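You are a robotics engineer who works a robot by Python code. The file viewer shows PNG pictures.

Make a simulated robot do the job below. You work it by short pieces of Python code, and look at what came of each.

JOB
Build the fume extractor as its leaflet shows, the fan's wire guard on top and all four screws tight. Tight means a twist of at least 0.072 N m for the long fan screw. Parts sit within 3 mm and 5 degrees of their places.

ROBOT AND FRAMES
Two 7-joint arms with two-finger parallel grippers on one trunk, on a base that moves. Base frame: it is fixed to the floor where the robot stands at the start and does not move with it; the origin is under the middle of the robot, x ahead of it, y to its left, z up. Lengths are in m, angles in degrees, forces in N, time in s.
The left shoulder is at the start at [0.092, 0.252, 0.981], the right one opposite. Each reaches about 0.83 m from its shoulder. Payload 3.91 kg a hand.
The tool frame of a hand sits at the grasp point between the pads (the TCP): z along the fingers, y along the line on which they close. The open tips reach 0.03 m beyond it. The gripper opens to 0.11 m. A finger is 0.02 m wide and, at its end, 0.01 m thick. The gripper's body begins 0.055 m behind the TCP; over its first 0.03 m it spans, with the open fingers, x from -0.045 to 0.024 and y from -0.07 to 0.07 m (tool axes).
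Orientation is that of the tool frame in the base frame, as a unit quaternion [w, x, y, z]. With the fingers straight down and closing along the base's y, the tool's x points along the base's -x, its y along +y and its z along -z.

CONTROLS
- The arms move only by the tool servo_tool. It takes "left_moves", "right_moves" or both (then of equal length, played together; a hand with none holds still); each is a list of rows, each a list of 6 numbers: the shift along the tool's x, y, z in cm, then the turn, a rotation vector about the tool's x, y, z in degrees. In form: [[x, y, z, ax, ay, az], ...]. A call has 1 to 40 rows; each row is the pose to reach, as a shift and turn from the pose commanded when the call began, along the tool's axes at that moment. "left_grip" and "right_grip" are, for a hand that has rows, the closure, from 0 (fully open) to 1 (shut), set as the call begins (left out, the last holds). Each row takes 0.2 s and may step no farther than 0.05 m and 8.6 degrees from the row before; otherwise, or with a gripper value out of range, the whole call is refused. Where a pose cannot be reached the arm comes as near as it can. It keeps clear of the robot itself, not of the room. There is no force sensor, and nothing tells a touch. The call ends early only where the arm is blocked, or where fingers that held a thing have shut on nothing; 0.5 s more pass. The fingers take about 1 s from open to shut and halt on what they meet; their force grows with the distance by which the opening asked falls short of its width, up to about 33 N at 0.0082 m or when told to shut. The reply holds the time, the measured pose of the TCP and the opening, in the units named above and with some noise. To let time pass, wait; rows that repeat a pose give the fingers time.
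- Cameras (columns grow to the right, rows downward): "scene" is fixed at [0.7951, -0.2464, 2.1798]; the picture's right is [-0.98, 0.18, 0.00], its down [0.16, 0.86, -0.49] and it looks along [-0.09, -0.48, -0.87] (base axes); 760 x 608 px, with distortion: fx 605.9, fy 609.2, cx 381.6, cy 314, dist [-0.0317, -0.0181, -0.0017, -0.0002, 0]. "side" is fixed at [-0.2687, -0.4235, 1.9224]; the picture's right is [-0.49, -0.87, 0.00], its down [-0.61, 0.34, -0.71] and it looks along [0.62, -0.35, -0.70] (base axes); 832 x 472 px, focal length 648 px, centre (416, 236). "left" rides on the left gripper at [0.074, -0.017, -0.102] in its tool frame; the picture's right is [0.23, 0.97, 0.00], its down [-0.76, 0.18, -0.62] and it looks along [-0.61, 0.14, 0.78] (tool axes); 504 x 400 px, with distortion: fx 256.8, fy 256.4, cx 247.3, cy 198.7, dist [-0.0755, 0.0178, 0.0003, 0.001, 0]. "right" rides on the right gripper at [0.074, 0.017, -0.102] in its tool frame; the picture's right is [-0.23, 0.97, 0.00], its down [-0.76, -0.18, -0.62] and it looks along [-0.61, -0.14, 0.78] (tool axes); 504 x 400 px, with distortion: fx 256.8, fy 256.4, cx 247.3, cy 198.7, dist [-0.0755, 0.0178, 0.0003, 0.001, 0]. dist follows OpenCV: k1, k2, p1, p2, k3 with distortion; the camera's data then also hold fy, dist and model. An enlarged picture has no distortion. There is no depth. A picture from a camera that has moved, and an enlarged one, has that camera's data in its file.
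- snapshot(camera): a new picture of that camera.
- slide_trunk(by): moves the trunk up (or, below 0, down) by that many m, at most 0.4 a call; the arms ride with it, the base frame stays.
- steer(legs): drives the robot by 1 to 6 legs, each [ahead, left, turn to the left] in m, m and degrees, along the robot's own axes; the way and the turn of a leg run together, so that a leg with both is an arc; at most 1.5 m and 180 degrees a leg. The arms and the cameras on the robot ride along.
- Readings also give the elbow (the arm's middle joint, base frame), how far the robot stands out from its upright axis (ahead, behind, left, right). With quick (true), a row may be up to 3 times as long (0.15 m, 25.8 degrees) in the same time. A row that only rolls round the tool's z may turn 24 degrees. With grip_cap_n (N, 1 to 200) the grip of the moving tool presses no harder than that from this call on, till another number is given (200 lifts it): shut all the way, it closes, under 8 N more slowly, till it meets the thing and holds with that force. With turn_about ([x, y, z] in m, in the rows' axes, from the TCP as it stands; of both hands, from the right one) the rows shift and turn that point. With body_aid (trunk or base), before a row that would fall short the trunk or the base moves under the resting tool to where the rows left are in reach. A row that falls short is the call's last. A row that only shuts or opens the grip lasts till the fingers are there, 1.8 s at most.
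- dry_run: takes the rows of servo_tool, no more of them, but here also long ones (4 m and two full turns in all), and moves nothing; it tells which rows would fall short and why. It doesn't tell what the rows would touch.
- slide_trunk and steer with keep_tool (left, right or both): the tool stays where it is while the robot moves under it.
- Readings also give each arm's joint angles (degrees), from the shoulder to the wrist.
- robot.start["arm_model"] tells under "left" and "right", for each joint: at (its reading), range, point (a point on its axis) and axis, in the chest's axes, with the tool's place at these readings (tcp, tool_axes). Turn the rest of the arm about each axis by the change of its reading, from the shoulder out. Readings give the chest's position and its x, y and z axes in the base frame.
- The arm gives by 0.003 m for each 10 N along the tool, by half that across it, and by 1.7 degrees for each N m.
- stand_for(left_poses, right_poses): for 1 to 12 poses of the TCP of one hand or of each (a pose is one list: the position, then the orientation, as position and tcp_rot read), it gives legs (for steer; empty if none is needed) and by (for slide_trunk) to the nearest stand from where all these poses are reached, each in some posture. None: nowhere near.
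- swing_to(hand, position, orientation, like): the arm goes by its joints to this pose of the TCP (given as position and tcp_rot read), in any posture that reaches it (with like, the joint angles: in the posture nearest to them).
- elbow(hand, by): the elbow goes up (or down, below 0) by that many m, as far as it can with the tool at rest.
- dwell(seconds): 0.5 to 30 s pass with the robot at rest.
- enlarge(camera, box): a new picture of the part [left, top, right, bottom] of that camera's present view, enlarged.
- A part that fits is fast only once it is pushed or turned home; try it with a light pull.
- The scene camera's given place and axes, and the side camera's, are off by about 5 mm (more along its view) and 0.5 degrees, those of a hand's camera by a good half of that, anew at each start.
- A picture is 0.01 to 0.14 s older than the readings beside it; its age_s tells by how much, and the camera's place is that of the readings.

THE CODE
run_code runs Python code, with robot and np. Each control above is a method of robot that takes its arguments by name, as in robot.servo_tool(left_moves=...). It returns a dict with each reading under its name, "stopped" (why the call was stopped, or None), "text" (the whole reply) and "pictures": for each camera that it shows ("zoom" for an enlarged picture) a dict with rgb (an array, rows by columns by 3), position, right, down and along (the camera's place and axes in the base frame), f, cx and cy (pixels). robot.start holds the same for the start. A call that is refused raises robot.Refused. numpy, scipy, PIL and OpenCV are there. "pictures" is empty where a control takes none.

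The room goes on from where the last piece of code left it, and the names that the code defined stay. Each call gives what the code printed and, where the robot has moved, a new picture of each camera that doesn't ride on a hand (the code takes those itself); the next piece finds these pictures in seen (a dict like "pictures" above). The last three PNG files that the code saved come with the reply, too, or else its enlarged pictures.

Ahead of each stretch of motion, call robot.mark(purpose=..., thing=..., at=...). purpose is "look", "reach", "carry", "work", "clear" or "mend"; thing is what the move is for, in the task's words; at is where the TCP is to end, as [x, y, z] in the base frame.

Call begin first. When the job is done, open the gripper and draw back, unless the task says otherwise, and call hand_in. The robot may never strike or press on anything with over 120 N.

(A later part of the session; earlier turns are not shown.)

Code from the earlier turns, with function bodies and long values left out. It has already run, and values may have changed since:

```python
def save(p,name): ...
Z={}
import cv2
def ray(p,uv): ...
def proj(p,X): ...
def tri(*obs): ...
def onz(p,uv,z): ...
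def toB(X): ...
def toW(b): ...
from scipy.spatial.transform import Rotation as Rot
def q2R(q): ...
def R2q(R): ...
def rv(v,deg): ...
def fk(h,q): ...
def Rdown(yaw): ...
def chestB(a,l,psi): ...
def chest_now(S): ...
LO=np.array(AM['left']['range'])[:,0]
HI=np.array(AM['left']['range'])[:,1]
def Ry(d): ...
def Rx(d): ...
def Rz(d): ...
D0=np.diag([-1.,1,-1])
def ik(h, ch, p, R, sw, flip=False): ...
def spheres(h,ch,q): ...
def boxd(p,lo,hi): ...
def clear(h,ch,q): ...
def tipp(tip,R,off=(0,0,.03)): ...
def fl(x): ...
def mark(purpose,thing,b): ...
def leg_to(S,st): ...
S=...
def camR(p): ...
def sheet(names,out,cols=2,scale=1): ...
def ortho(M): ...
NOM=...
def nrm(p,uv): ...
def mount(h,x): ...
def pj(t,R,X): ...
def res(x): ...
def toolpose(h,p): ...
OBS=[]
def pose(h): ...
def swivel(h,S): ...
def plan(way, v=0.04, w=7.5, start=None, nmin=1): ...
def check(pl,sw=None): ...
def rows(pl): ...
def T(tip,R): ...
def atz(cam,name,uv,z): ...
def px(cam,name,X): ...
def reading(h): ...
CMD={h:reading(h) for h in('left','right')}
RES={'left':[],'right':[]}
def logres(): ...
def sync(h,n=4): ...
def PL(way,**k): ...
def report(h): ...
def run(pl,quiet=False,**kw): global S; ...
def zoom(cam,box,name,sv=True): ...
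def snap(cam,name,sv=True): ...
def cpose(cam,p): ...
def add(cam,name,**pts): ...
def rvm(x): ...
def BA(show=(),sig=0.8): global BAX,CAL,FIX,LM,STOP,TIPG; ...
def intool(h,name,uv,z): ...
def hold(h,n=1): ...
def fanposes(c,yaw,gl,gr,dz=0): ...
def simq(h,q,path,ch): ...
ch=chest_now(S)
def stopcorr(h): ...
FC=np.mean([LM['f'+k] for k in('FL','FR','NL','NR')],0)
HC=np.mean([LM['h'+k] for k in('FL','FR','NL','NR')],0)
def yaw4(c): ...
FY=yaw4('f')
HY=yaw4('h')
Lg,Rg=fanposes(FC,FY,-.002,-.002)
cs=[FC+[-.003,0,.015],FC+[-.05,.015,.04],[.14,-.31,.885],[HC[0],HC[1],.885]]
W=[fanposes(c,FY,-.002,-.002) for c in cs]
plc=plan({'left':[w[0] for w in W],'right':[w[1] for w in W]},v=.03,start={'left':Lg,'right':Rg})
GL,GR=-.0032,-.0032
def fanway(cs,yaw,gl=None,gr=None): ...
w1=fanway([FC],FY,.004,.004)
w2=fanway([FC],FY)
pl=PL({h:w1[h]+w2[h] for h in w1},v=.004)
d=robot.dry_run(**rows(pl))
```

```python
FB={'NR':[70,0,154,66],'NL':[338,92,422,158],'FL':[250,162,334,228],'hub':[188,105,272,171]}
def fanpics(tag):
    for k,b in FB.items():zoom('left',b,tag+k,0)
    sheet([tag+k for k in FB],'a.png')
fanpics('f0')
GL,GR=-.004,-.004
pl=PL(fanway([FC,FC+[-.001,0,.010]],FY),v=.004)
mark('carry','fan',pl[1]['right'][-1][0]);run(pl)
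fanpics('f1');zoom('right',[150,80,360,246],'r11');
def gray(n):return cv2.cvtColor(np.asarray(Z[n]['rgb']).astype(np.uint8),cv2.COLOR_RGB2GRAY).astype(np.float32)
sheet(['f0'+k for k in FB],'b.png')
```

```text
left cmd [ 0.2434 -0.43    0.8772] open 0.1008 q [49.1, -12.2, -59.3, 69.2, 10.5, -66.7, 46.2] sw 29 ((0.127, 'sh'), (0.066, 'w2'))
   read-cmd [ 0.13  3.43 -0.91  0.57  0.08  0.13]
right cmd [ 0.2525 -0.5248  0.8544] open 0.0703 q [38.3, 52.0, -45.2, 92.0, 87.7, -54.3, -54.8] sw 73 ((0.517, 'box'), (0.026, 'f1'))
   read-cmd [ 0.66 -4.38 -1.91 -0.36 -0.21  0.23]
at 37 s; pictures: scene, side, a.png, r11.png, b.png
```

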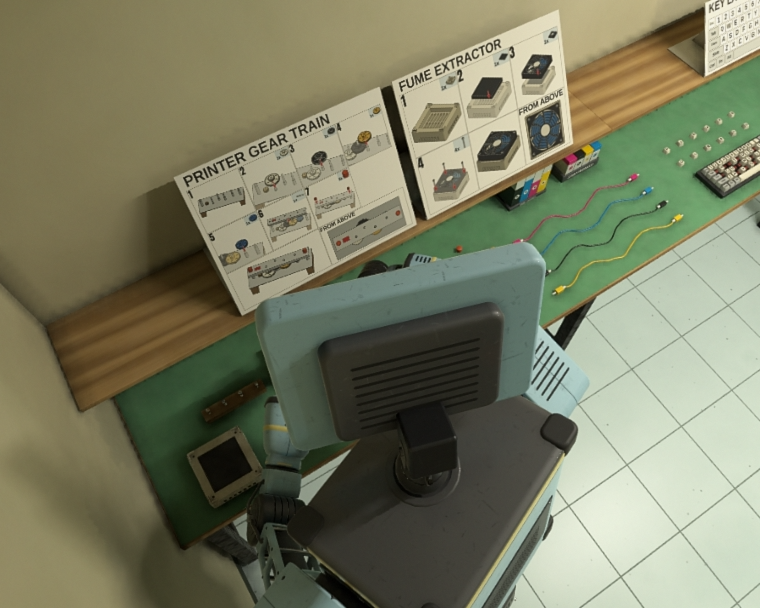

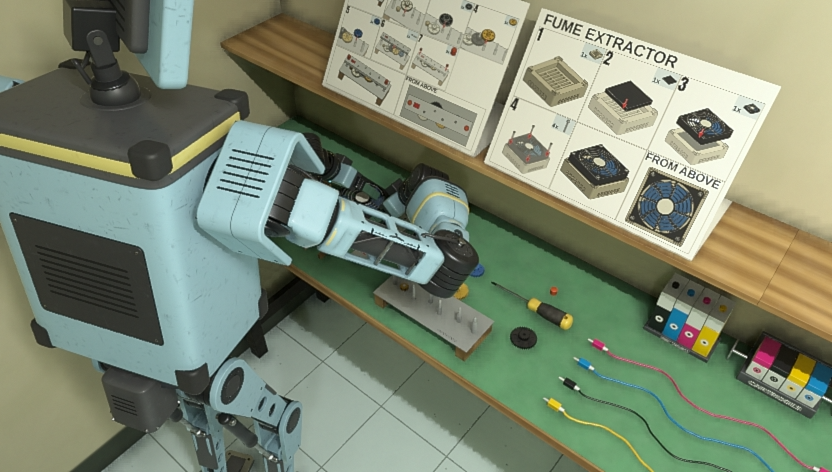

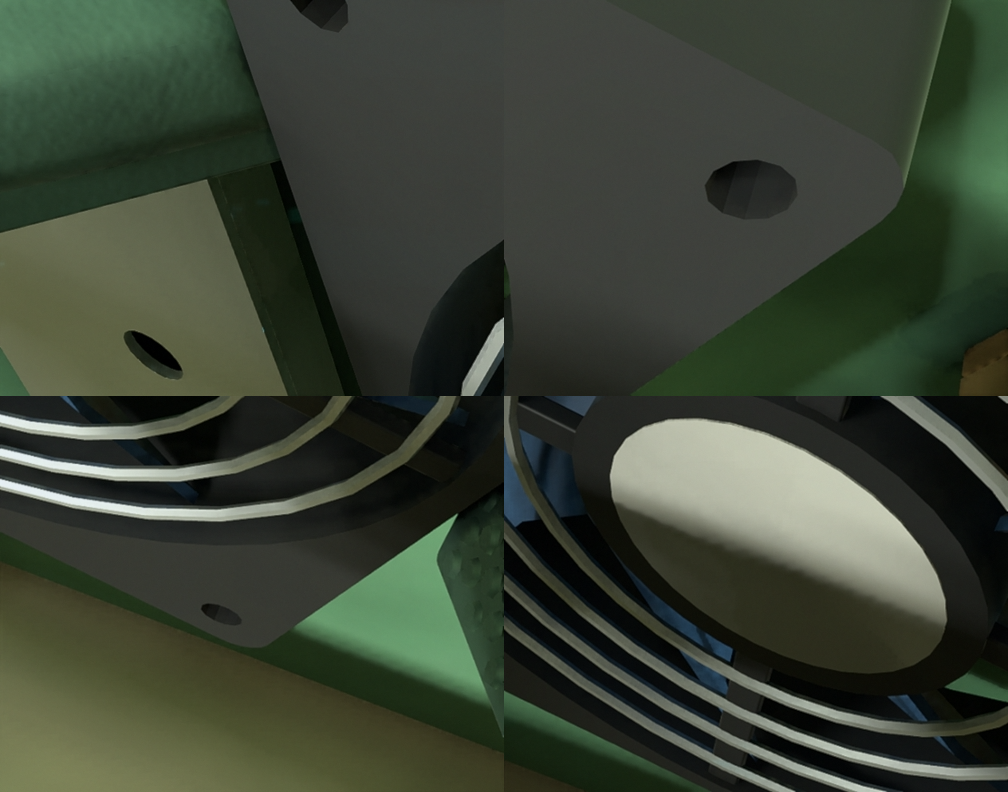

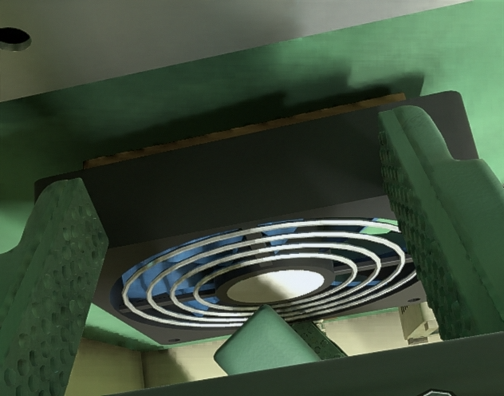

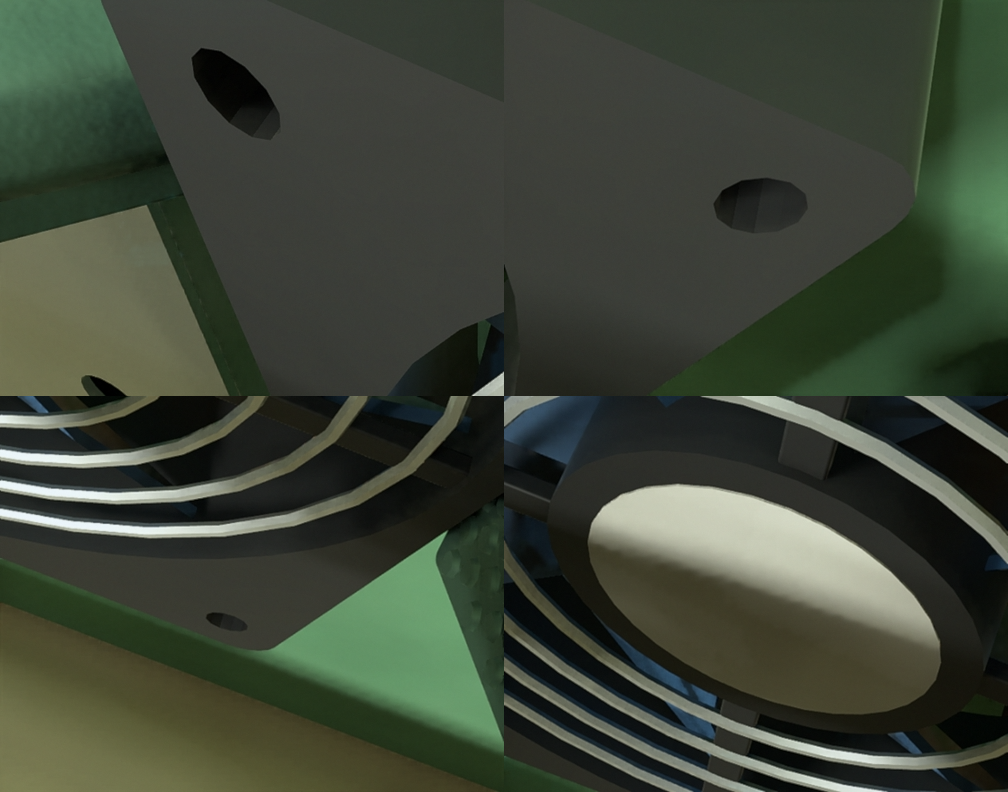

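```python
w1=fanway([FC+[0,0,.0008]],FY);w1['right']=[(w1['right'][0][0]+[0,0,-.0008],w1['right'][0][1])]
GL,GR=-.007,-.007
w2=fanway([FC+[0,0,.0008]],FY);w2['right']=[(w2['right'][0][0]+[0,0,-.0008],w2['right'][0][1])]
pl=PL({h:w1[h]+w2[h] for h in w1},v=.003)
mark('mend','fan',pl[1]['right'][-1][0]);run(pl)
def jres():
    ch=chest_now(S)
    for h in CMD:
        p,R,_,_=fk(h,S[h+'_joint angles']);print(h,'fk-cmd',np.round((ch[0]+ch[1]@p-CMD[h][0])*1000,2),np.round(np.degrees(Rot.from_matrix(ch[1]@R@CMD[h][1].T).as_rotvec()),2))
jres()
fanpics('f2');zoom('right',[150,80,360,246],'r12');
```

```text
left cmd [ 0.2444 -0.433   0.868 ] open 0.1009 q [48.8, -12.6, -59.4, 67.4, 9.9, -65.3, 46.3] sw 29 ((0.127, 'sh'), (0.071, 'w2'))
   read-cmd [-0.73  5.43 -0.76  0.76  0.06  0.09]
right cmd [ 0.2535 -0.5218  0.8444] open 0.0703 q [38.0, 51.1, -45.4, 90.5, 87.6, -53.9, -55.8] sw 72 ((0.517, 'box'), (0.032, 'f1'))
   read-cmd [ 1.32 -7.44 -1.41 -0.52 -0.25  0.07]
left fk-cmd [-0.32  6.82 -3.11] [0.85 0.12 0.31]
right fk-cmd [ 0.45 -6.45 -3.3 ] [-0.53 -0.11  0.02]
at 39 s; pictures: scene, side, a.png, r12.png
```

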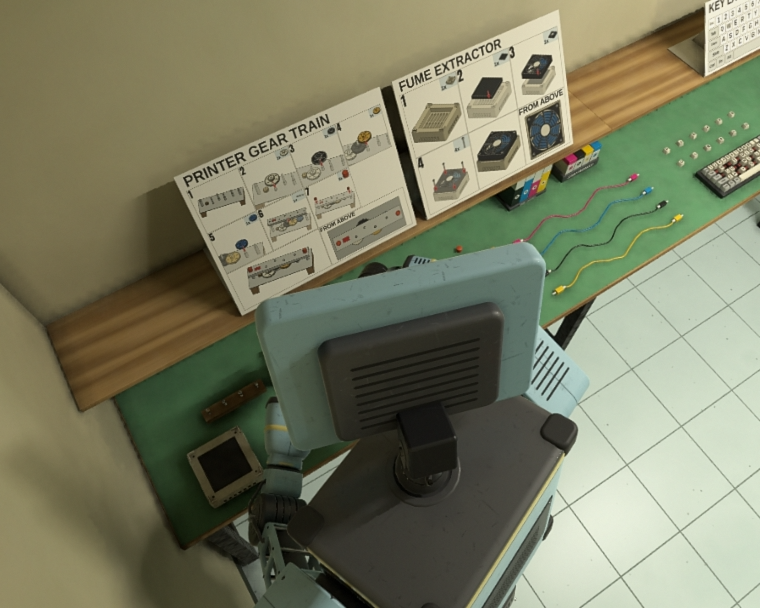

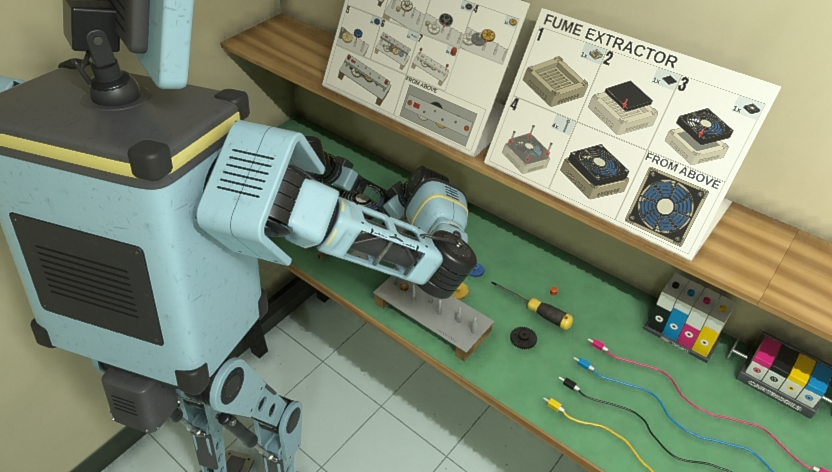

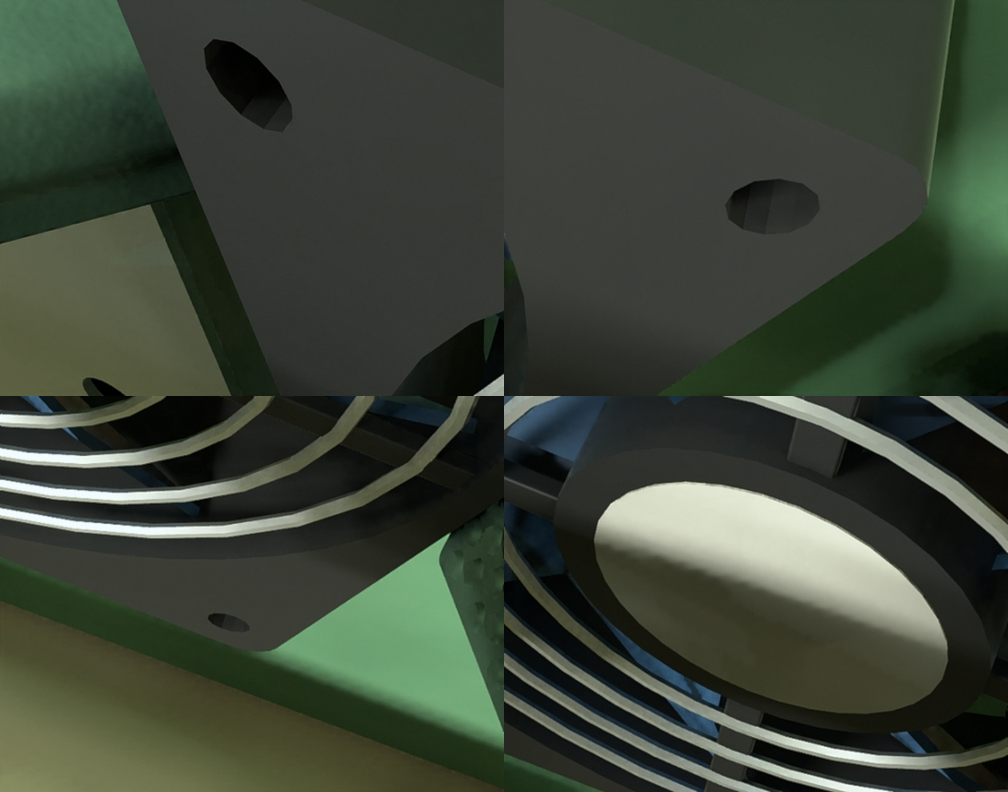

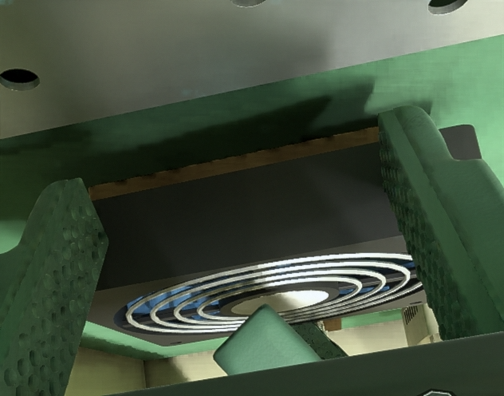

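```python
for g in(-.012,-.02,-.03):
    print(g,robot.dry_run(**rows(PL(fanway([FC],FY,g,g),v=.004)))['text'])
OPL,OPR=.060,.028
R_rf=Rx(42)@D0;R_lf=Rx(-5)@Ry(-35)@Rz(22)@D0
print(R_lf)
def fanposes(c,yaw,gl,gr,dz=0):
    Y=Rz(yaw);c=np.array(c,float)
    cl=c+Y@[0,.06+gl,-.0095+dz];cr=c+Y@[0,-.06-gr,-.0085+dz]
    return (cl-Y@R_lf@[.0095,OPL/2,.029],Y@R_lf),(cr-Y@R_rf@[0,-OPR/2,.0294],Y@R_rf)
def fanway(cs,yaw,gl=None,gr=None):
    W=[fanposes(c,yaw,GL if gl is None else gl,GR if gr is None else gr) for c in cs];return {'left':[w[0] for w in W],'right':[w[1] for w in W]}
def handpts(h,p,R,op):
    def box(lo,hi,n=7):
        g=np.meshgrid(*[np.linspace(a,b,n) for a,b in zip(lo,hi)]);return np.stack([x.ravel() for x in g],1)
    s=-1 if h=='left' else 1
    parts={'f+':np.vstack([box([-.01,op/2,.01],[.01,op/2+.01,.03],3),box([-.01,op/2,-.055],[.01,op/2+.016,.01])]),'f-':np.vstack([box([-.01,-op/2-.01,.01],[.01,-op/2,.03],3),box([-.01,-op/2-.016,-.055],[.01,-op/2,.01])]),
       'body':box([-.026,-.066,-.11],[.026,.066,-.055],9),'box':box([-.065,-.02,-.11],[-.026,.02,-.065]),'cam':box([.062,s*.019-.02,-.135],[.105,s*.019+.02,-.092],4)}
    return {k:p+v@R.T for k,v in parts.items()}
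from scipy.spatial.distance import cdist
def handgap(L,Rr,ol,or_):
    A=handpts('left',*L,ol);B=handpts('right',*Rr,or_);return min((round(cdist(A[a],B[b]).min(),3),a,b) for a in A for b in B)
print('now',handgap(reading('left'),reading('right'),.1,.07))
Lg,Rg=fanposes(FC,FY,0,0);print('new',handgap(Lg,Rg,OPL,OPR))
for h,g,o in(('left',Lg,OPL),('right',Rg,OPR)):print(h,{k:round(v[:,2].min(),3) for k,v in handpts(h,*g,o).items()})
plc=PL(fanway([FC,FC+[-.003,0,.012],FC+[-.05,.015,.04],[.14,-.31,.885],[HC[0],HC[1],.885]],FY,0,0),v=.03)
for h in CMD:
    qs=simq(h,S[h+'_joint angles'],plc[1][h],ch)
    for q,(p,R) in list(zip(qs,plc[1][h]))[::-3][::-1]:print(h,p,np.round(q),clear(h,ch,q))
for sw in(0,10):q=ik('left',ch,*plc[1]['left'][-1],sw);print(q,clear('left',ch,q))
```

```text
-0.012 every row is in reach
-0.02 every row is in reach
-0.03 every row is in reach
[[-0.7595 -0.3069  0.5736]
 [-0.4195  0.9049 -0.0714]
 [-0.4971 -0.2949 -0.816 ]]
now (np.float64(0.037), 'f-', 'f-')
new (np.float64(0.027), 'f-', 'f+')
left {'f+': np.float64(0.826), 'f-': np.float64(0.847), 'body': np.float64(0.88), 'box': np.float64(0.927), 'cam': np.float64(0.89)}
right {'f+': np.float64(0.849), 'f-': np.float64(0.824), 'body': np.float64(0.859), 'box': np.float64(0.897), 'cam': np.float64(0.93)}
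left [ 0.2471 -0.4263  0.8678] [ 49. -13. -58.  67.   9. -66.  50.] ((0.127, 'sh'), (0.067, 'w2'))
left [ 0.2496 -0.4194  0.8675] [ 48. -14. -57.  67.   7. -66.  53.] ((0.127, 'sh'), (0.066, 'w2'))
left [ 0.2512 -0.4138  0.8674] [ 48. -14. -55.  67.   6. -67.  56.] ((0.127, 'sh'), (0.065, 'w2'))
left [ 0.2522 -0.4093  0.8673] [ 47. -14. -55.  67.   5. -67.  58.] ((0.127, 'sh'), (0.064, 'w2'))
left [ 0.2527 -0.4061  0.8673] [ 47. -14. -54.  67.   5. -68.  60.] ((0.127, 'sh'), (0.063, 'w2'))
left [ 0.2529 -0.4042  0.8672] [ 47. -14. -54.  67.   4. -68.  61.] ((0.127, 'sh'), (0.063, 'w2'))
left [ 0.2529 -0.4035  0.8672] [ 47. -14. -54.  67.   4. -68.  61.] ((0.127, 'sh'), (0.063, 'w2'))
left [ 0.2164 -0.3947  0.9033] [ 44. -10. -54.  83.   4. -79.  62.] ((0.127, 'sh'), (0.075, 'w2'))
left [ 0.1816 -0.3665  0.9099] [ 40.  -4. -54.  95.   5. -84.  61.] ((0.103, 'el'), (0.09, 'box'))
left [ 0.156  -0.3159  0.9122] [ 37.   4. -51. 105.   8. -86.  59.] ((0.063, 'el'), (0.104, 'box'))
left [ 0.1371 -0.2634  0.9127] [ 35.  12. -47. 111.  12. -85.  57.] ((0.023, 'el'), (0.117, 'box'))
left [ 0.1221 -0.2135  0.9127] [ 33.  19. -43. 115.  18. -84.  54.] ((-0.012, 'el'), (0.128, 'box'))
left [ 0.1104 -0.1618  0.9127] [ 31.  26. -38. 117.  24. -81.  51.] ((-0.045, 'el'), (0.137, 'box'))
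left [ 0.1051 -0.1235  0.9127] [ 30.  31. -34. 117.  29. -78.  48.] ((-0.067, 'el'), (0.142, 'box'))
right [ 0.2535 -0.5195  0.8445] [ 38.  50. -45.  91.  88. -54. -35.] ((0.512, 'box'), (0.032, 'f1'))
right [ 0.2535 -0.5172  0.8451] [ 38.  50. -45.  90.  88. -54. -14.] ((0.512, 'b1'), (0.033, 'f1'))
right [ 0.2535 -0.5152  0.8463] [ 38.  50. -44.  90.  88. -54.   3.] ((0.504, 'b1'), (0.033, 'f1'))
right [ 0.2535 -0.5137  0.8484] [ 38.  50. -44.  91.  88. -54.  17.] ((0.5, 'b1'), (0.032, 'f1'))
right [ 0.2535 -0.5126  0.8516] [ 38.  50. -44.  91.  88. -54.  27.] ((0.498, 'b1'), (0.031, 'f1'))
right [ 0.2535 -0.5119  0.8562] [ 38.  50. -44.  92.  88. -54.  33.] ((0.497, 'b1'), (0.028, 'f1'))
right [ 0.2535 -0.5117  0.8622] [ 38.  50. -43.  93.  88. -55.  36.] ((0.497, 'b1'), (0.024, 'f1'))
right [ 0.2169 -0.5028  0.8982] [ 37.  55. -43. 105.  84. -54.  47.] ((0.488, 'b1'), (0.016, 'w2'))
right [ 0.1821 -0.4746  0.9049] [ 36.  54. -45. 112.  76. -53.  57.] ((0.46, 'b1'), (0.027, 'w1'))
right [ 0.1565 -0.4241  0.9071] [ 38.  47. -48. 115.  66. -56.  67.] ((0.409, 'b1'), (0.037, 'w1'))
right [ 0.1376 -0.3716  0.9077] [ 40.  38. -51. 114.  58. -59.  74.] ((0.357, 'b1'), (0.049, 'w1'))
right [ 0.1226 -0.3217  0.9077] [ 42.  30. -54. 111.  52. -62.  78.] ((0.307, 'b1'), (0.061, 'w1'))
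right [ 0.1109 -0.27    0.9077] [ 45.  22. -57. 106.  48. -63.  81.] ((0.255, 'b1'), (0.07, 'w1'))
right [ 0.1057 -0.2317  0.9077] [ 47.  16. -58. 101.  45. -64.  82.] ((0.217, 'b1'), (0.075, 'w1'))
[ 18.3966  -0.8553  -6.3729 116.5749  11.7391 -90.6774  13.7585] ((0.042, 'b1'), (0.142, 'box'))
[ 19.7188   7.233  -12.1821 116.5749  16.4606 -88.5331  22.2795] ((0.037, 'f1'), (0.142, 'box'))
at 39 s; pictures: scene, side
```

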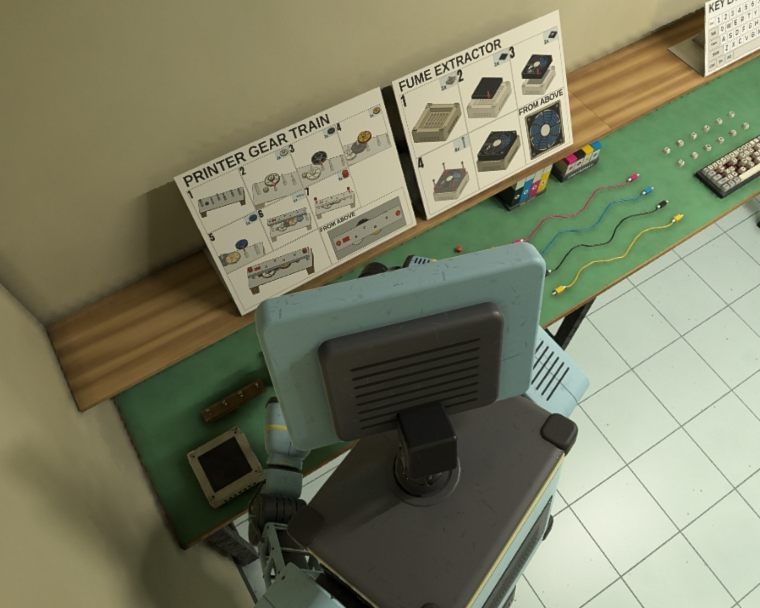

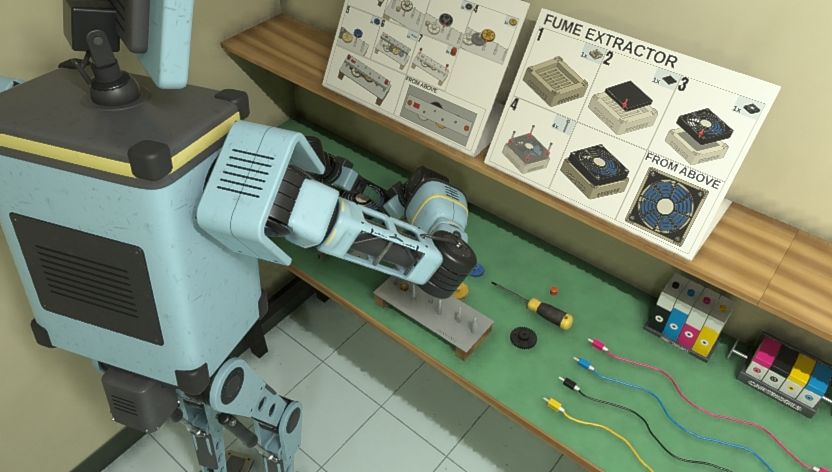

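```python
Lp,Rp_=fanposes(FC,FY,.005,.005,.001)
def slerp(A,B,t):return A@Rot.from_rotvec(Rot.from_matrix(A.T@B).as_rotvec()*t).as_matrix()
cl,cr=CMD['left'],CMD['right']
pl=PL({'left':[(cl[0]+[0,.014,0],cl[1]),(Lp[0]+[0,0,.001],slerp(cl[1],Lp[1],.6)),Lp],
       'right':[(cr[0]+[0,-.016,.002],slerp(cr[1],Rp_[1],.04)),(Rp_[0]+[0,-.014,.001],slerp(cr[1],Rp_[1],.6)),Rp_]},v=.007,w=7.5)
def fangap(h,p,R,op):
    X=np.vstack(list(handpts(h,p,R,op).values()));return min(boxd(x,FC-[.06,.06,.025],FC+[.06,.06,.0015]) for x in X)
print([round(fangap('right',p,R,.028),3) for p,R in pl[1]['right']]);print([round(fangap('left',p,R,.1),3) for p,R in pl[1]['left']])
d=robot.dry_run(**rows(pl));print(d['text'])
if check(pl)>.012 and 'every row' in d['text']:
    mark('mend','fan',Rp_[0]);run(pl,right_grip=1-OPR/.11);jres()
    snap('right','R');snap('left','L')
```

```text
[np.float64(0.0), np.float64(0.004), np.float64(0.007), np.float64(0.006), np.float64(0.004), np.float64(0.002), np.float64(0.003), np.float64(0.005), np.float64(0.006), np.float64(0.007), np.float64(0.006), np.float64(0.006), np.float64(0.007), np.float64(0.008), np.float64(0.007), np.float64(0.005), np.float64(0.005)]
[np.float64(0.0), np.float64(0.002), np.float64(0.006), np.float64(0.007), np.float64(0.007), np.float64(0.008), np.float64(0.009), np.float64(0.01), np.float64(0.01), np.float64(0.011), np.float64(0.012), np.float64(0.012), np.float64(0.012), np.float64(0.012), np.float64(0.012), np.float64(0.013), np.float64(0.013)]
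every row is in reach
left 17 rows sw 29 wall (0.127, 'sh') shelf (0.061, 'w2') low (0.885, 'b1') margin [115.  10.  88.  65. 153.  47. 108.]
right 17 rows sw 72 wall (0.502, 'b1') shelf (0.019, 'f1') low (0.851, 'cam') margin [102.  74. 101.  51.  74.  60. 117.]
left cmd [ 0.2529 -0.3985  0.8682] open 0.1001 q [49.1, -11.8, -57.3, 67.6, 7.2, -68.0, 63.9] sw 28 ((0.127, 'sh'), (0.063, 'w2'))
   read-cmd [-1.69  0.35 -0.4   0.21 -0.03  0.05]
right cmd [ 0.2535 -0.5167  0.8632] open 0.0284 q [38.5, 51.6, -44.7, 92.5, 89.7, -53.4, 34.8] sw 72 ((0.503, 'b1'), (0.024, 'f1'))
   read-cmd [ 0.65 -3.12 -1.93  0.28 -0.1  -0.04]
left fk-cmd [-1.07  0.69 -1.68] [ 0.2  -0.13 -0.06]
right fk-cmd [-0.13 -1.27 -3.33] [ 0.24 -0.04 -0.01]
at 42 s; pictures: scene, side, R.png, L.png
```

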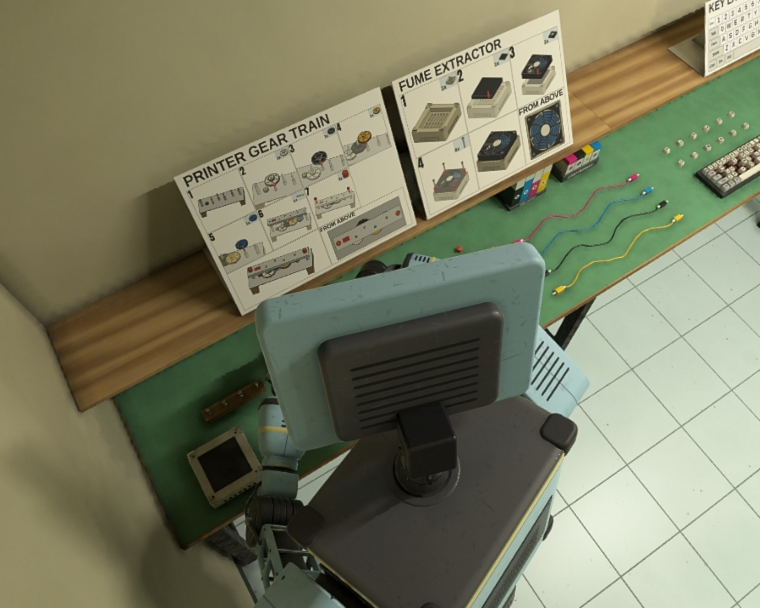

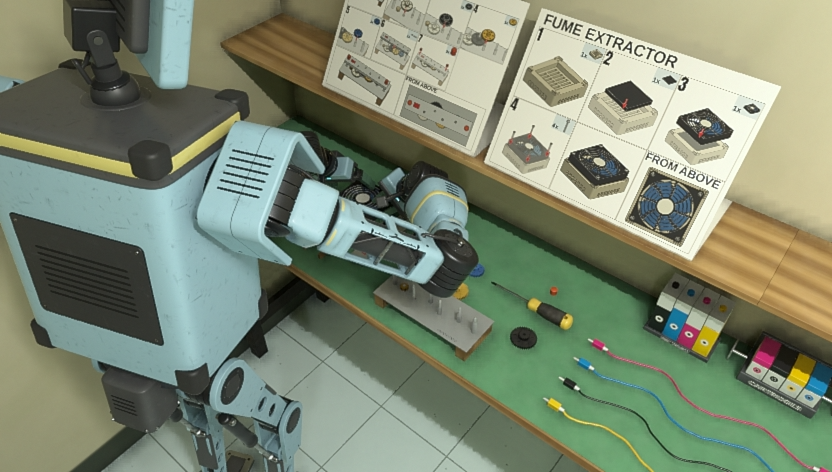

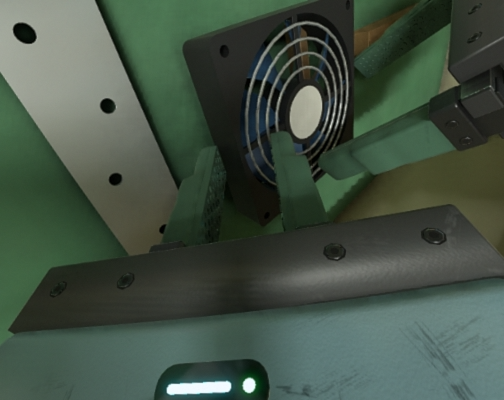

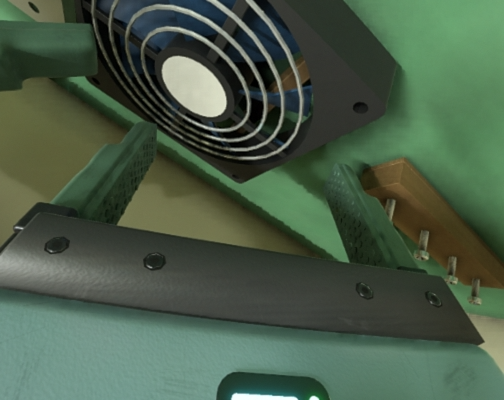

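```python
from scipy.ndimage import map_coordinates,gaussian_filter
from scipy.optimize import minimize
def zat(cam,X,name,w=84):
    p=snap(cam,'_t',0);u,v=px(cam,'_t',X)[0];Hh,Ww=p['rgb'].shape[:2]
    if cam in('scene','side'):w=w*Ww/504
    hh=w*Hh/Ww;u=np.clip(u,w/2,Ww-w/2);v=np.clip(v,hh/2,Hh-hh/2)
    return zoom(cam,[u-w/2,v-hh/2,u+w/2,v+hh/2],name,0)
def pxz(cam,name,X):
    p=Z[name];t,R=cpose(cam,p);return pj(t,R,X)*p['f']+[p['cx'],p['cy']]
def circle(cam,name,X,r,rng=.004,arc=None,dr=.15):
    im=np.asarray(Z[name]['rgb']).astype(float).mean(2);im=np.log(im+12)
    th=np.linspace(0,2*np.pi,72,endpoint=False) if arc is None else np.radians(np.linspace(arc[0],arc[1],60));e=np.stack([np.cos(th),np.sin(th),0*th],1);X=np.array(X,float)
    t,R=cpose(cam,Z[name]);p=Z[name];f=lambda Y:pj(t,R,Y)*p['f']+[p['cx'],p['cy']]
    def score(c,rr,g,d):
        a=f(c[...,None,:]+e*(rr-d));b=f(c[...,None,:]+e*(rr+d))
        s=lambda u:map_coordinates(g,[u[...,1],u[...,0]],order=1,mode='nearest')
        return np.sqrt(np.abs(s(b)-s(a))).mean(-1)
    g=np.arange(-rng,rng+1e-9,.0002);G=np.stack(np.meshgrid(g,g,[0.]),-1).reshape(-1,3)+X
    g1=gaussian_filter(im,1.0);c=G[np.argmax(score(G,r,g1,.0003))]
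    g2=gaussian_filter(im,.7)
    o=minimize(lambda x:-score(c+[x[0]/1e3,x[1]/1e3,0],r+x[2]/1e3,g2,.00008)+10*max(0,abs(x[2]/1e3/r)-dr),[0,0,0],method='Nelder-Mead',options={'initial_simplex':np.vstack([np.zeros(3),np.eye(3)*.12]),'xatol':.005})
    c=c+[o.x[0]/1e3,o.x[1]/1e3,0];rr=r+o.x[2]/1e3
    v=np.asarray(Z.get(name+'_o',p)['rgb'] if Z.get(name+'_o',{}).get('src') is p else p['rgb']).astype(np.uint8).copy()
    for u in list(f(c+e[::4]*rr))+[f(c)]:cv2.circle(v,(int(round(u[0])),int(round(u[1]))),1,(255,0,0),-1)
    Z[name+'_o']={'rgb':v,'src':p};return c,rr,f(c),-o.fun
OFF={'FL':np.array([.0525,.0525,0]),'FR':np.array([.0525,-.0525,0]),'NL':np.array([-.0525,.0525,0]),'NR':np.array([-.0525,-.0525,0])}
ns=[]
for cam,k,r in[('right','fNR',.0028),('right','fFR',.0028),('right','g4',.003),('left','fNL',.0028),('left','fFL',.0028),('left','hub',.0165)]:
    n='m'+cam[0]+k;zat(cam,LM[k],n);c,rr,uv,s_=circle(cam,n,LM[k],r,rng=.006);print(cam,k,np.round((c-LM[k])*1000,2),round(rr*1000,2),uv,round(s_,2));ns.append(n+'_o');Z[n]['uv']=uv
sheet(ns,'a.png',3)
```

```text
right fNR [-1.52  1.97  0.  ] 2.72 [267.7802 174.2451] 0.71
right fFR [-0.52  2.31  0.  ] 2.68 [261.662 184.233] 0.55
right g4 [-1.82  2.19  0.  ] 2.99 [268.0112 171.5753] 0.44
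left fNL [ 0.22 -1.74  0.  ] 2.71 [225.5849 187.7027] 0.69
left fFL [ 0.5  -1.46  0.  ] 2.69 [243.5283 194.1076] 0.4
left hub [ 0.95 -1.8   0.  ] 17.15 [232.5622 192.9333] 0.76
at 42 s; pictures: a.png
```

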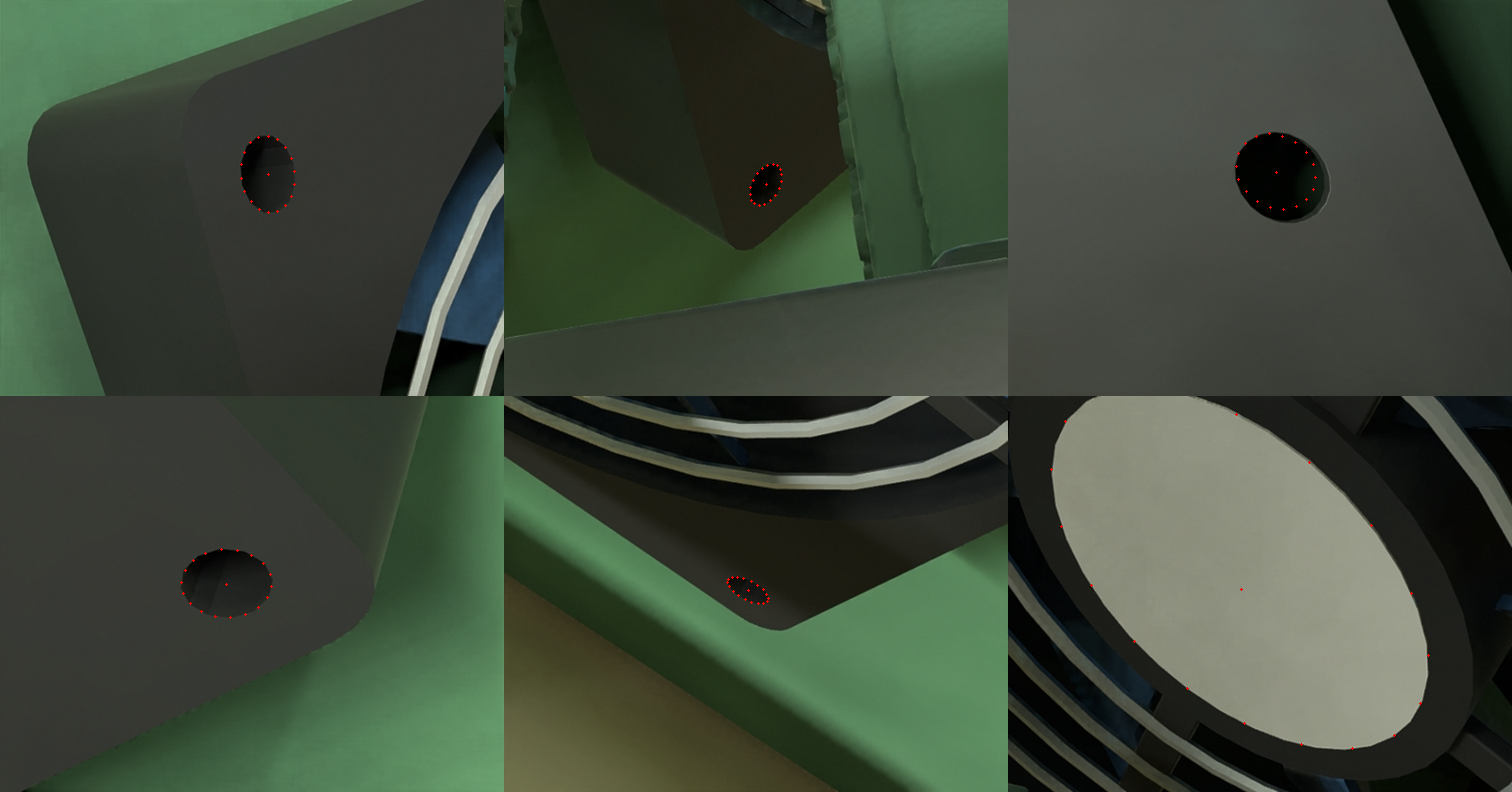

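```python
def shiftcmd(h,mm):
    mm=np.array(mm,float);CMD[h]=(CMD[h][0]+mm/1000,CMD[h][1]);RES[h]=[r-np.r_[mm,0,0,0] for r in RES[h]]
shiftcmd('right',[1.7,-1.4,-1.05]);shiftcmd('left',[0,1.7,-.2]);FY=.33
GL=GR=-.0058
w1=fanway([FC+[0,0,.0005]],FY,.003,.003);w2=fanway([FC],FY)
pl=PL({h:w1[h]+w2[h] for h in w1},v=.003)
mark('reach','fan',pl[1]['right'][-1][0]);run(pl,left_grip=1-OPL/.11);jres()
def fanmeas(c,tag,lst=(('right','NR'),('right','FR'),('left','NL'),('left','FL')),rng=.005):
    ns=[];out={}
    for cam,k in lst:
        X=np.array(c)+Rz(FY)@OFF[k];n=tag+cam[0]+k;zat(cam,X,n);cc_,rr,uv,s_=circle(cam,n,X,.00272,rng=rng);print(cam,k,np.round((cc_-X)*1000,2),round(rr*1000,2),round(s_,2));ns.append(n+'_o');Z[n]['uv']=uv;out[cam,k]=cc_
    return ns
ns=fanmeas(FC,'g0')
pl=PL(fanway([FC+[-.001,0,.008]],FY),v=.003)
mark('carry','fan',pl[1]['right'][-1][0]);run(pl);jres()
ns+=fanmeas(FC+[-.001,0,.008],'g1');sheet(ns,'a.png',4,.75);snap('right','R');snap('left','L')
```

```text
left cmd [ 0.2529 -0.4093  0.8672] open 0.0613 q [51.5, -12.0, -61.1, 66.1, 8.6, -68.1, 67.3] sw 33 ((0.128, 'sh'), (0.061, 'w2'))
   read-cmd [-0.7   3.67 -0.48  1.16  0.03  0.12]
right cmd [ 0.2536 -0.5059  0.8622] open 0.0294 q [39.5, 50.8, -45.4, 93.0, 87.5, -53.8, 37.1] sw 71 ((0.495, 'b1'), (0.021, 'f1'))
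   read-cmd [-0.19 -5.01 -1.95 -0.6  -0.09 -0.26]
left fk-cmd [-0.23  3.5  -0.35] [1.13 0.01 0.11]
right fk-cmd [-0.23 -5.29 -0.52] [-0.59 -0.19 -0.21]
right NR [0.19 5.73 0.  ] 2.72 0.73
right FR [0.56 5.98 0.  ] 2.44 0.44
left NL [-0.44 -5.21  0.  ] 2.68 0.64
left FL [-0.61 -5.23  0.  ] 2.65 0.43
left cmd [ 0.2519 -0.4093  0.8752] open 0.0613 q [51.6, -11.8, -60.9, 67.4, 8.7, -69.3, 67.2] sw 32 ((0.128, 'sh'), (0.057, 'w2'))
   read-cmd [-1.12  3.64 -1.74  1.08  0.11  0.09]
right cmd [ 0.2526 -0.5059  0.8702] open 0.0299 q [39.8, 51.4, -45.3, 94.1, 87.4, -54.3, 38.1] sw 71 ((0.495, 'b1'), (0.017, 'f1'))
   read-cmd [ 0.27 -5.43 -2.31 -0.68 -0.05 -0.08]
left fk-cmd [-0.07  3.56 -1.77] [ 1.17 -0.02  0.08]
right fk-cmd [ 0.03 -5.67 -1.76] [-0.75 -0.18 -0.13]
right NR [0.15 5.41 0.  ] 2.72 0.72
right FR [0.44 6.12 0.  ] 2.42 0.44
left NL [-0.37 -5.39  0.  ] 2.68 0.64
left FL [-0.55 -4.82  0.  ] 2.65 0.42
at 45 s; pictures: scene, side, a.png, R.png, L.png
```

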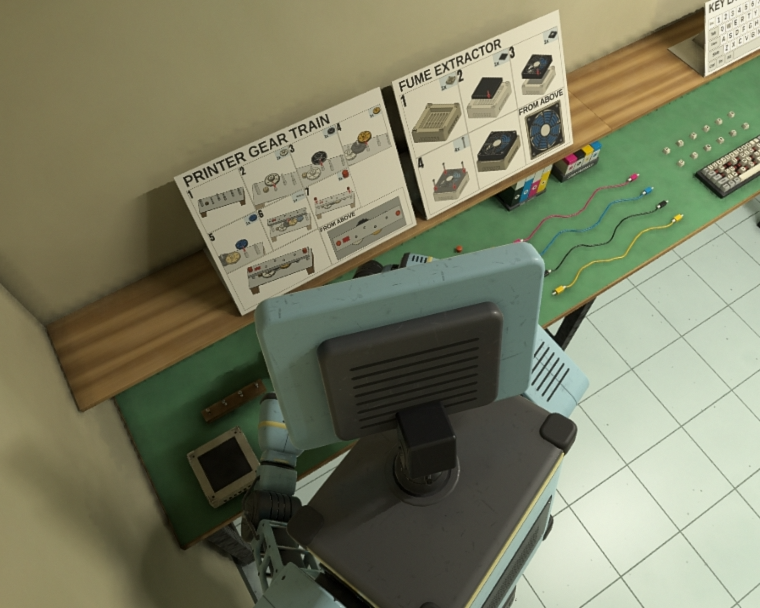

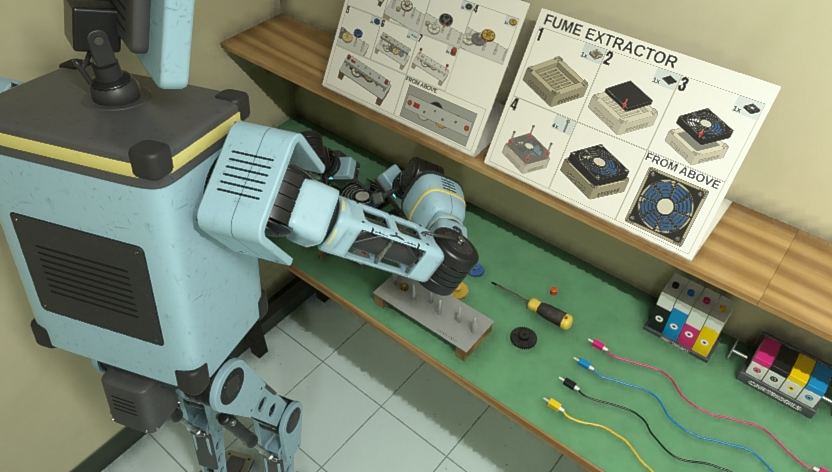

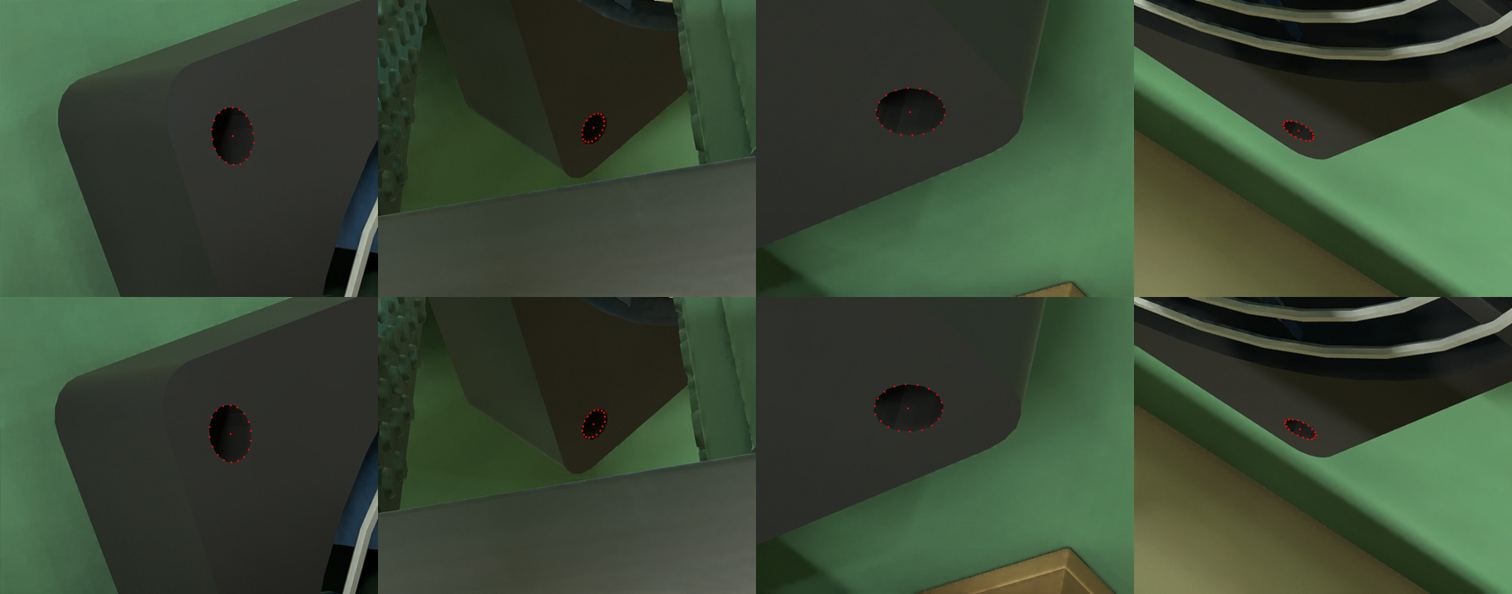

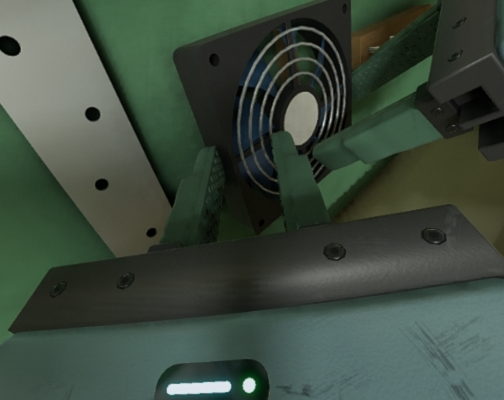

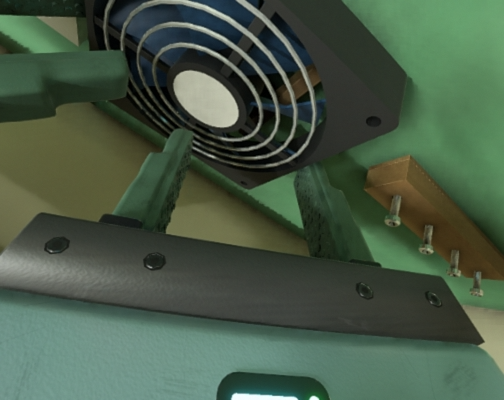

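```python
def check2(pl):
    ch=chest_now(S);worst=1
    for h in pl[1]:
        qs=simq(h,S[h+'_joint angles'],pl[1][h],ch);c=[clear(h,ch,q) for q in qs];w=min(x[0] for x in c);s=min(x[1] for x in c)
        print(h,len(qs),'rows wall',w,'shelf',s,'end q',np.round(qs[-1]),'margin',np.round(np.minimum(qs-LO,HI-qs).min(0)));worst=min(worst,w[0],s[0])
    d=robot.dry_run(**rows(pl))['text'];print(d)
    return worst if 'every row' in d else -1
cm=np.array([.14,-.355,.882])
pl=PL(fanway([FC+[-.035,.004,.014],FC+[-.085,.035,.036],cm],FY),v=.012)
if check2(pl)>.012:
    mark('carry','fan',pl[1]['right'][-1][0]);run(pl);jres()
    ns=fanmeas(cm,'g2',rng=.008);sheet(ns,'a.png',4,.75);snap('right','R');snap('left','L');print(S['left_elbow'],spheres('left',ch,ik('left',ch,*CMD['left'],0))['el'])
```

```text
left 15 rows wall (0.032, 'el') shelf (0.061, 'w2') end q [ 41.  10. -59. 107.  11. -85.  68.] margin [107.  12.  85.  37. 153.  30. 102.]
right 15 rows wall (0.404, 'b1') shelf (0.018, 'f1') end q [ 38.  47. -50. 117.  63. -55.  70.] margin [102.  70.  97.  27.  77.  60. 102.]
every row is in reach
left cmd [ 0.1396 -0.3219  0.9097] open 0.0614 q [42.1, 9.8, -59.7, 107.1, 10.6, -85.7, 68.6] sw 35 ((0.03, 'el'), (0.116, 'box'))
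   read-cmd [ 0.17  2.99 -1.11  1.21 -0.05  0.25]
right cmd [ 0.1404 -0.4185  0.9047] open 0.0299 q [37.7, 47.4, -50.6, 117.7, 62.9, -55.5, 70.5] sw 64 ((0.407, 'b1'), (0.05, 'w1'))
   read-cmd [-0.07 -6.4  -1.23 -0.9  -0.29 -0.27]
left fk-cmd [ 1.09  3.45 -0.88] [ 1.32 -0.04  0.24]
right fk-cmd [-1.01 -4.94 -1.16] [-0.83 -0.11 -0.28]
right NR [0.26 5.83 0.  ] 2.73 0.7
right FR [0.64 5.39 0.  ] 2.68 0.56
left NL [-0.44 -4.4   0.  ] 2.68 0.65
left FL [-1.01 -5.55  0.  ] 2.64 0.44
[1.0253, -0.3869, 0.9673] (array([-0.2341, -0.2251,  0.93  ]), 0.07)
at 49 s; pictures: scene, side, a.png, R.png, L.png
```

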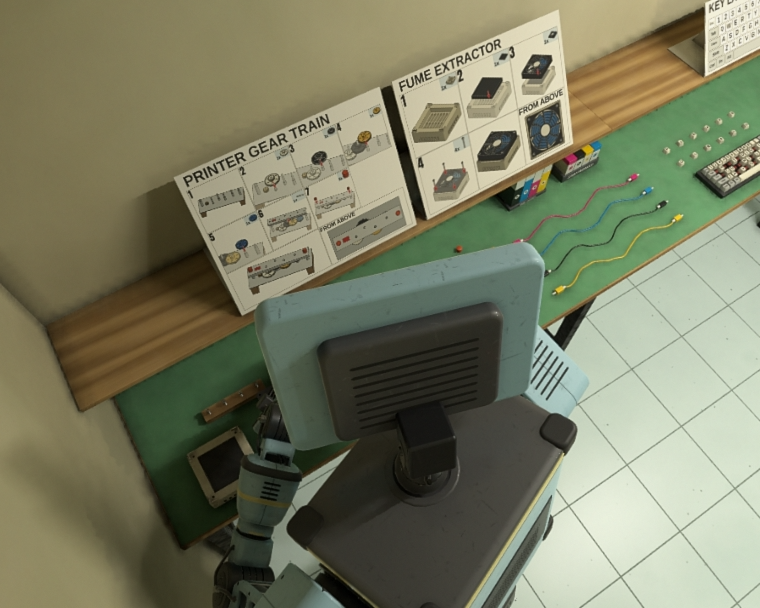

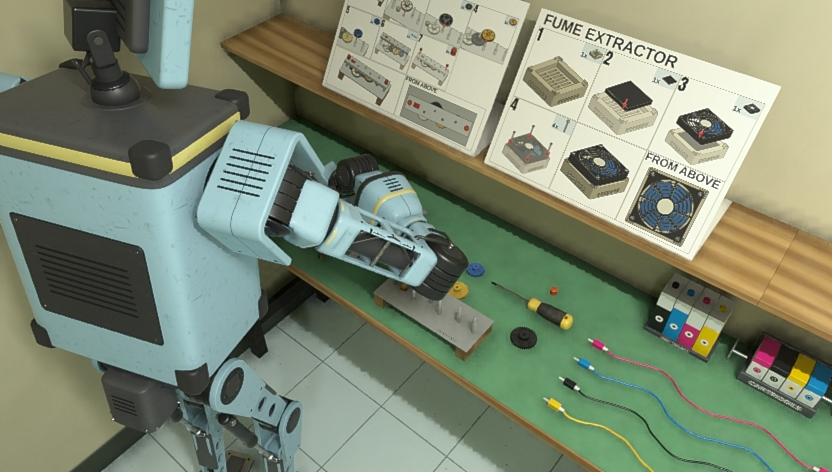

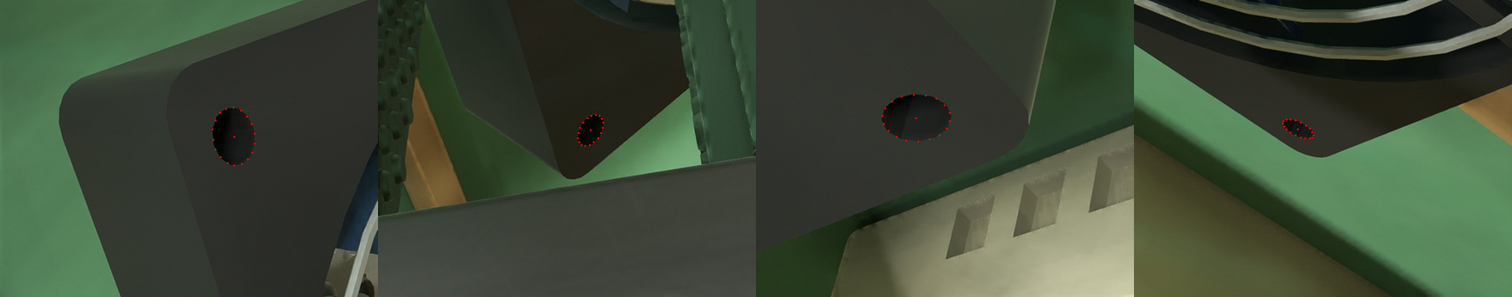

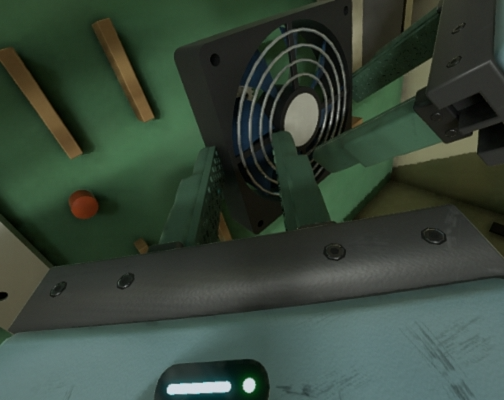

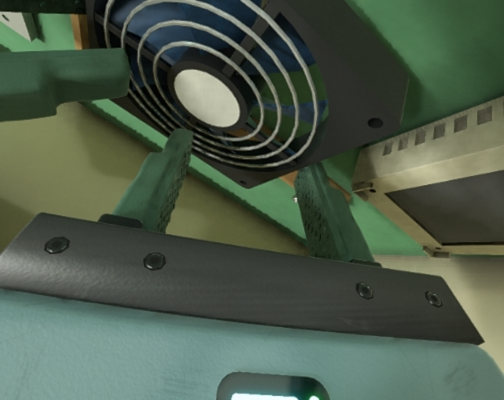

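```python
S=robot.elbow(hand='left',by=-0.04);logres();print(S['text'][:300],S['stopped']);report('left');report('right');jres()
ns=fanmeas(cm,'g3',rng=.008);sheet(ns,'a.png',4,.75);snap('left','L')
c1=np.array([HC[0],HC[1],.879])
pl=PL(fanway([[.112,-.25,.883],c1],FY),v=.014);check2(pl)
```

```text
clock: 49.8
left_position: [0.9402, -0.7599, 0.9077]
left_tcp_rot: [0.19, 0.362, 0.882, -0.233]
left_opening: 0.0616
left_joint angles: [26.8, -2.5, -42.6, 106.9, -2.2, -87.1, 47.6]
left_elbow: [0.9307, -0.3765, 0.9357]
right_position: [0.8414, -0.7983, 0.9036]
right_tcp_rot: [0.198, 0.526, 0.775, 0 None
left cmd [ 0.1396 -0.3219  0.9097] open 0.0616 q [26.8, -2.5, -42.6, 106.9, -2.2, -87.1, 47.6] sw 10 ((0.117, 'el'), (0.117, 'box'))
   read-cmd [ 0.19  3.05 -1.27  1.28  0.18  0.26]
right cmd [ 0.1404 -0.4185  0.9047] open 0.0298 q [37.7, 47.4, -50.7, 117.5, 62.9, -55.6, 70.4] sw 64 ((0.408, 'b1'), (0.05, 'w1'))
   read-cmd [ 0.03 -6.11 -1.01 -0.99 -0.17 -0.32]
left fk-cmd [ 1.13  3.25 -2.05] [1.33 0.01 0.18]
right fk-cmd [-0.36 -5.66 -2.19] [-1.06 -0.18 -0.27]
right NR [0.25 5.72 0.  ] 2.72 0.72
right FR [0.6  5.34 0.  ] 2.69 0.58
left NL [-0.44 -4.39  0.  ] 2.67 0.65
left FL [-0.86 -5.33  0.  ] 2.63 0.44
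left 16 rows wall (0.001, 'el') shelf (0.118, 'box') end q [ 23.  19. -22. 116.  22. -83.  35.] margin [ 89.  21. 105.  27. 142.  27. 125.]
right 16 rows wall (0.211, 'b1') shelf (0.051, 'w1') end q [ 47.  15. -60.  99.  45. -62.  82.] margin [104.  38.  87.  27. 102.  53.  90.]
every row is in reach
at 50 s; pictures: scene, side, a.png, L.png
```

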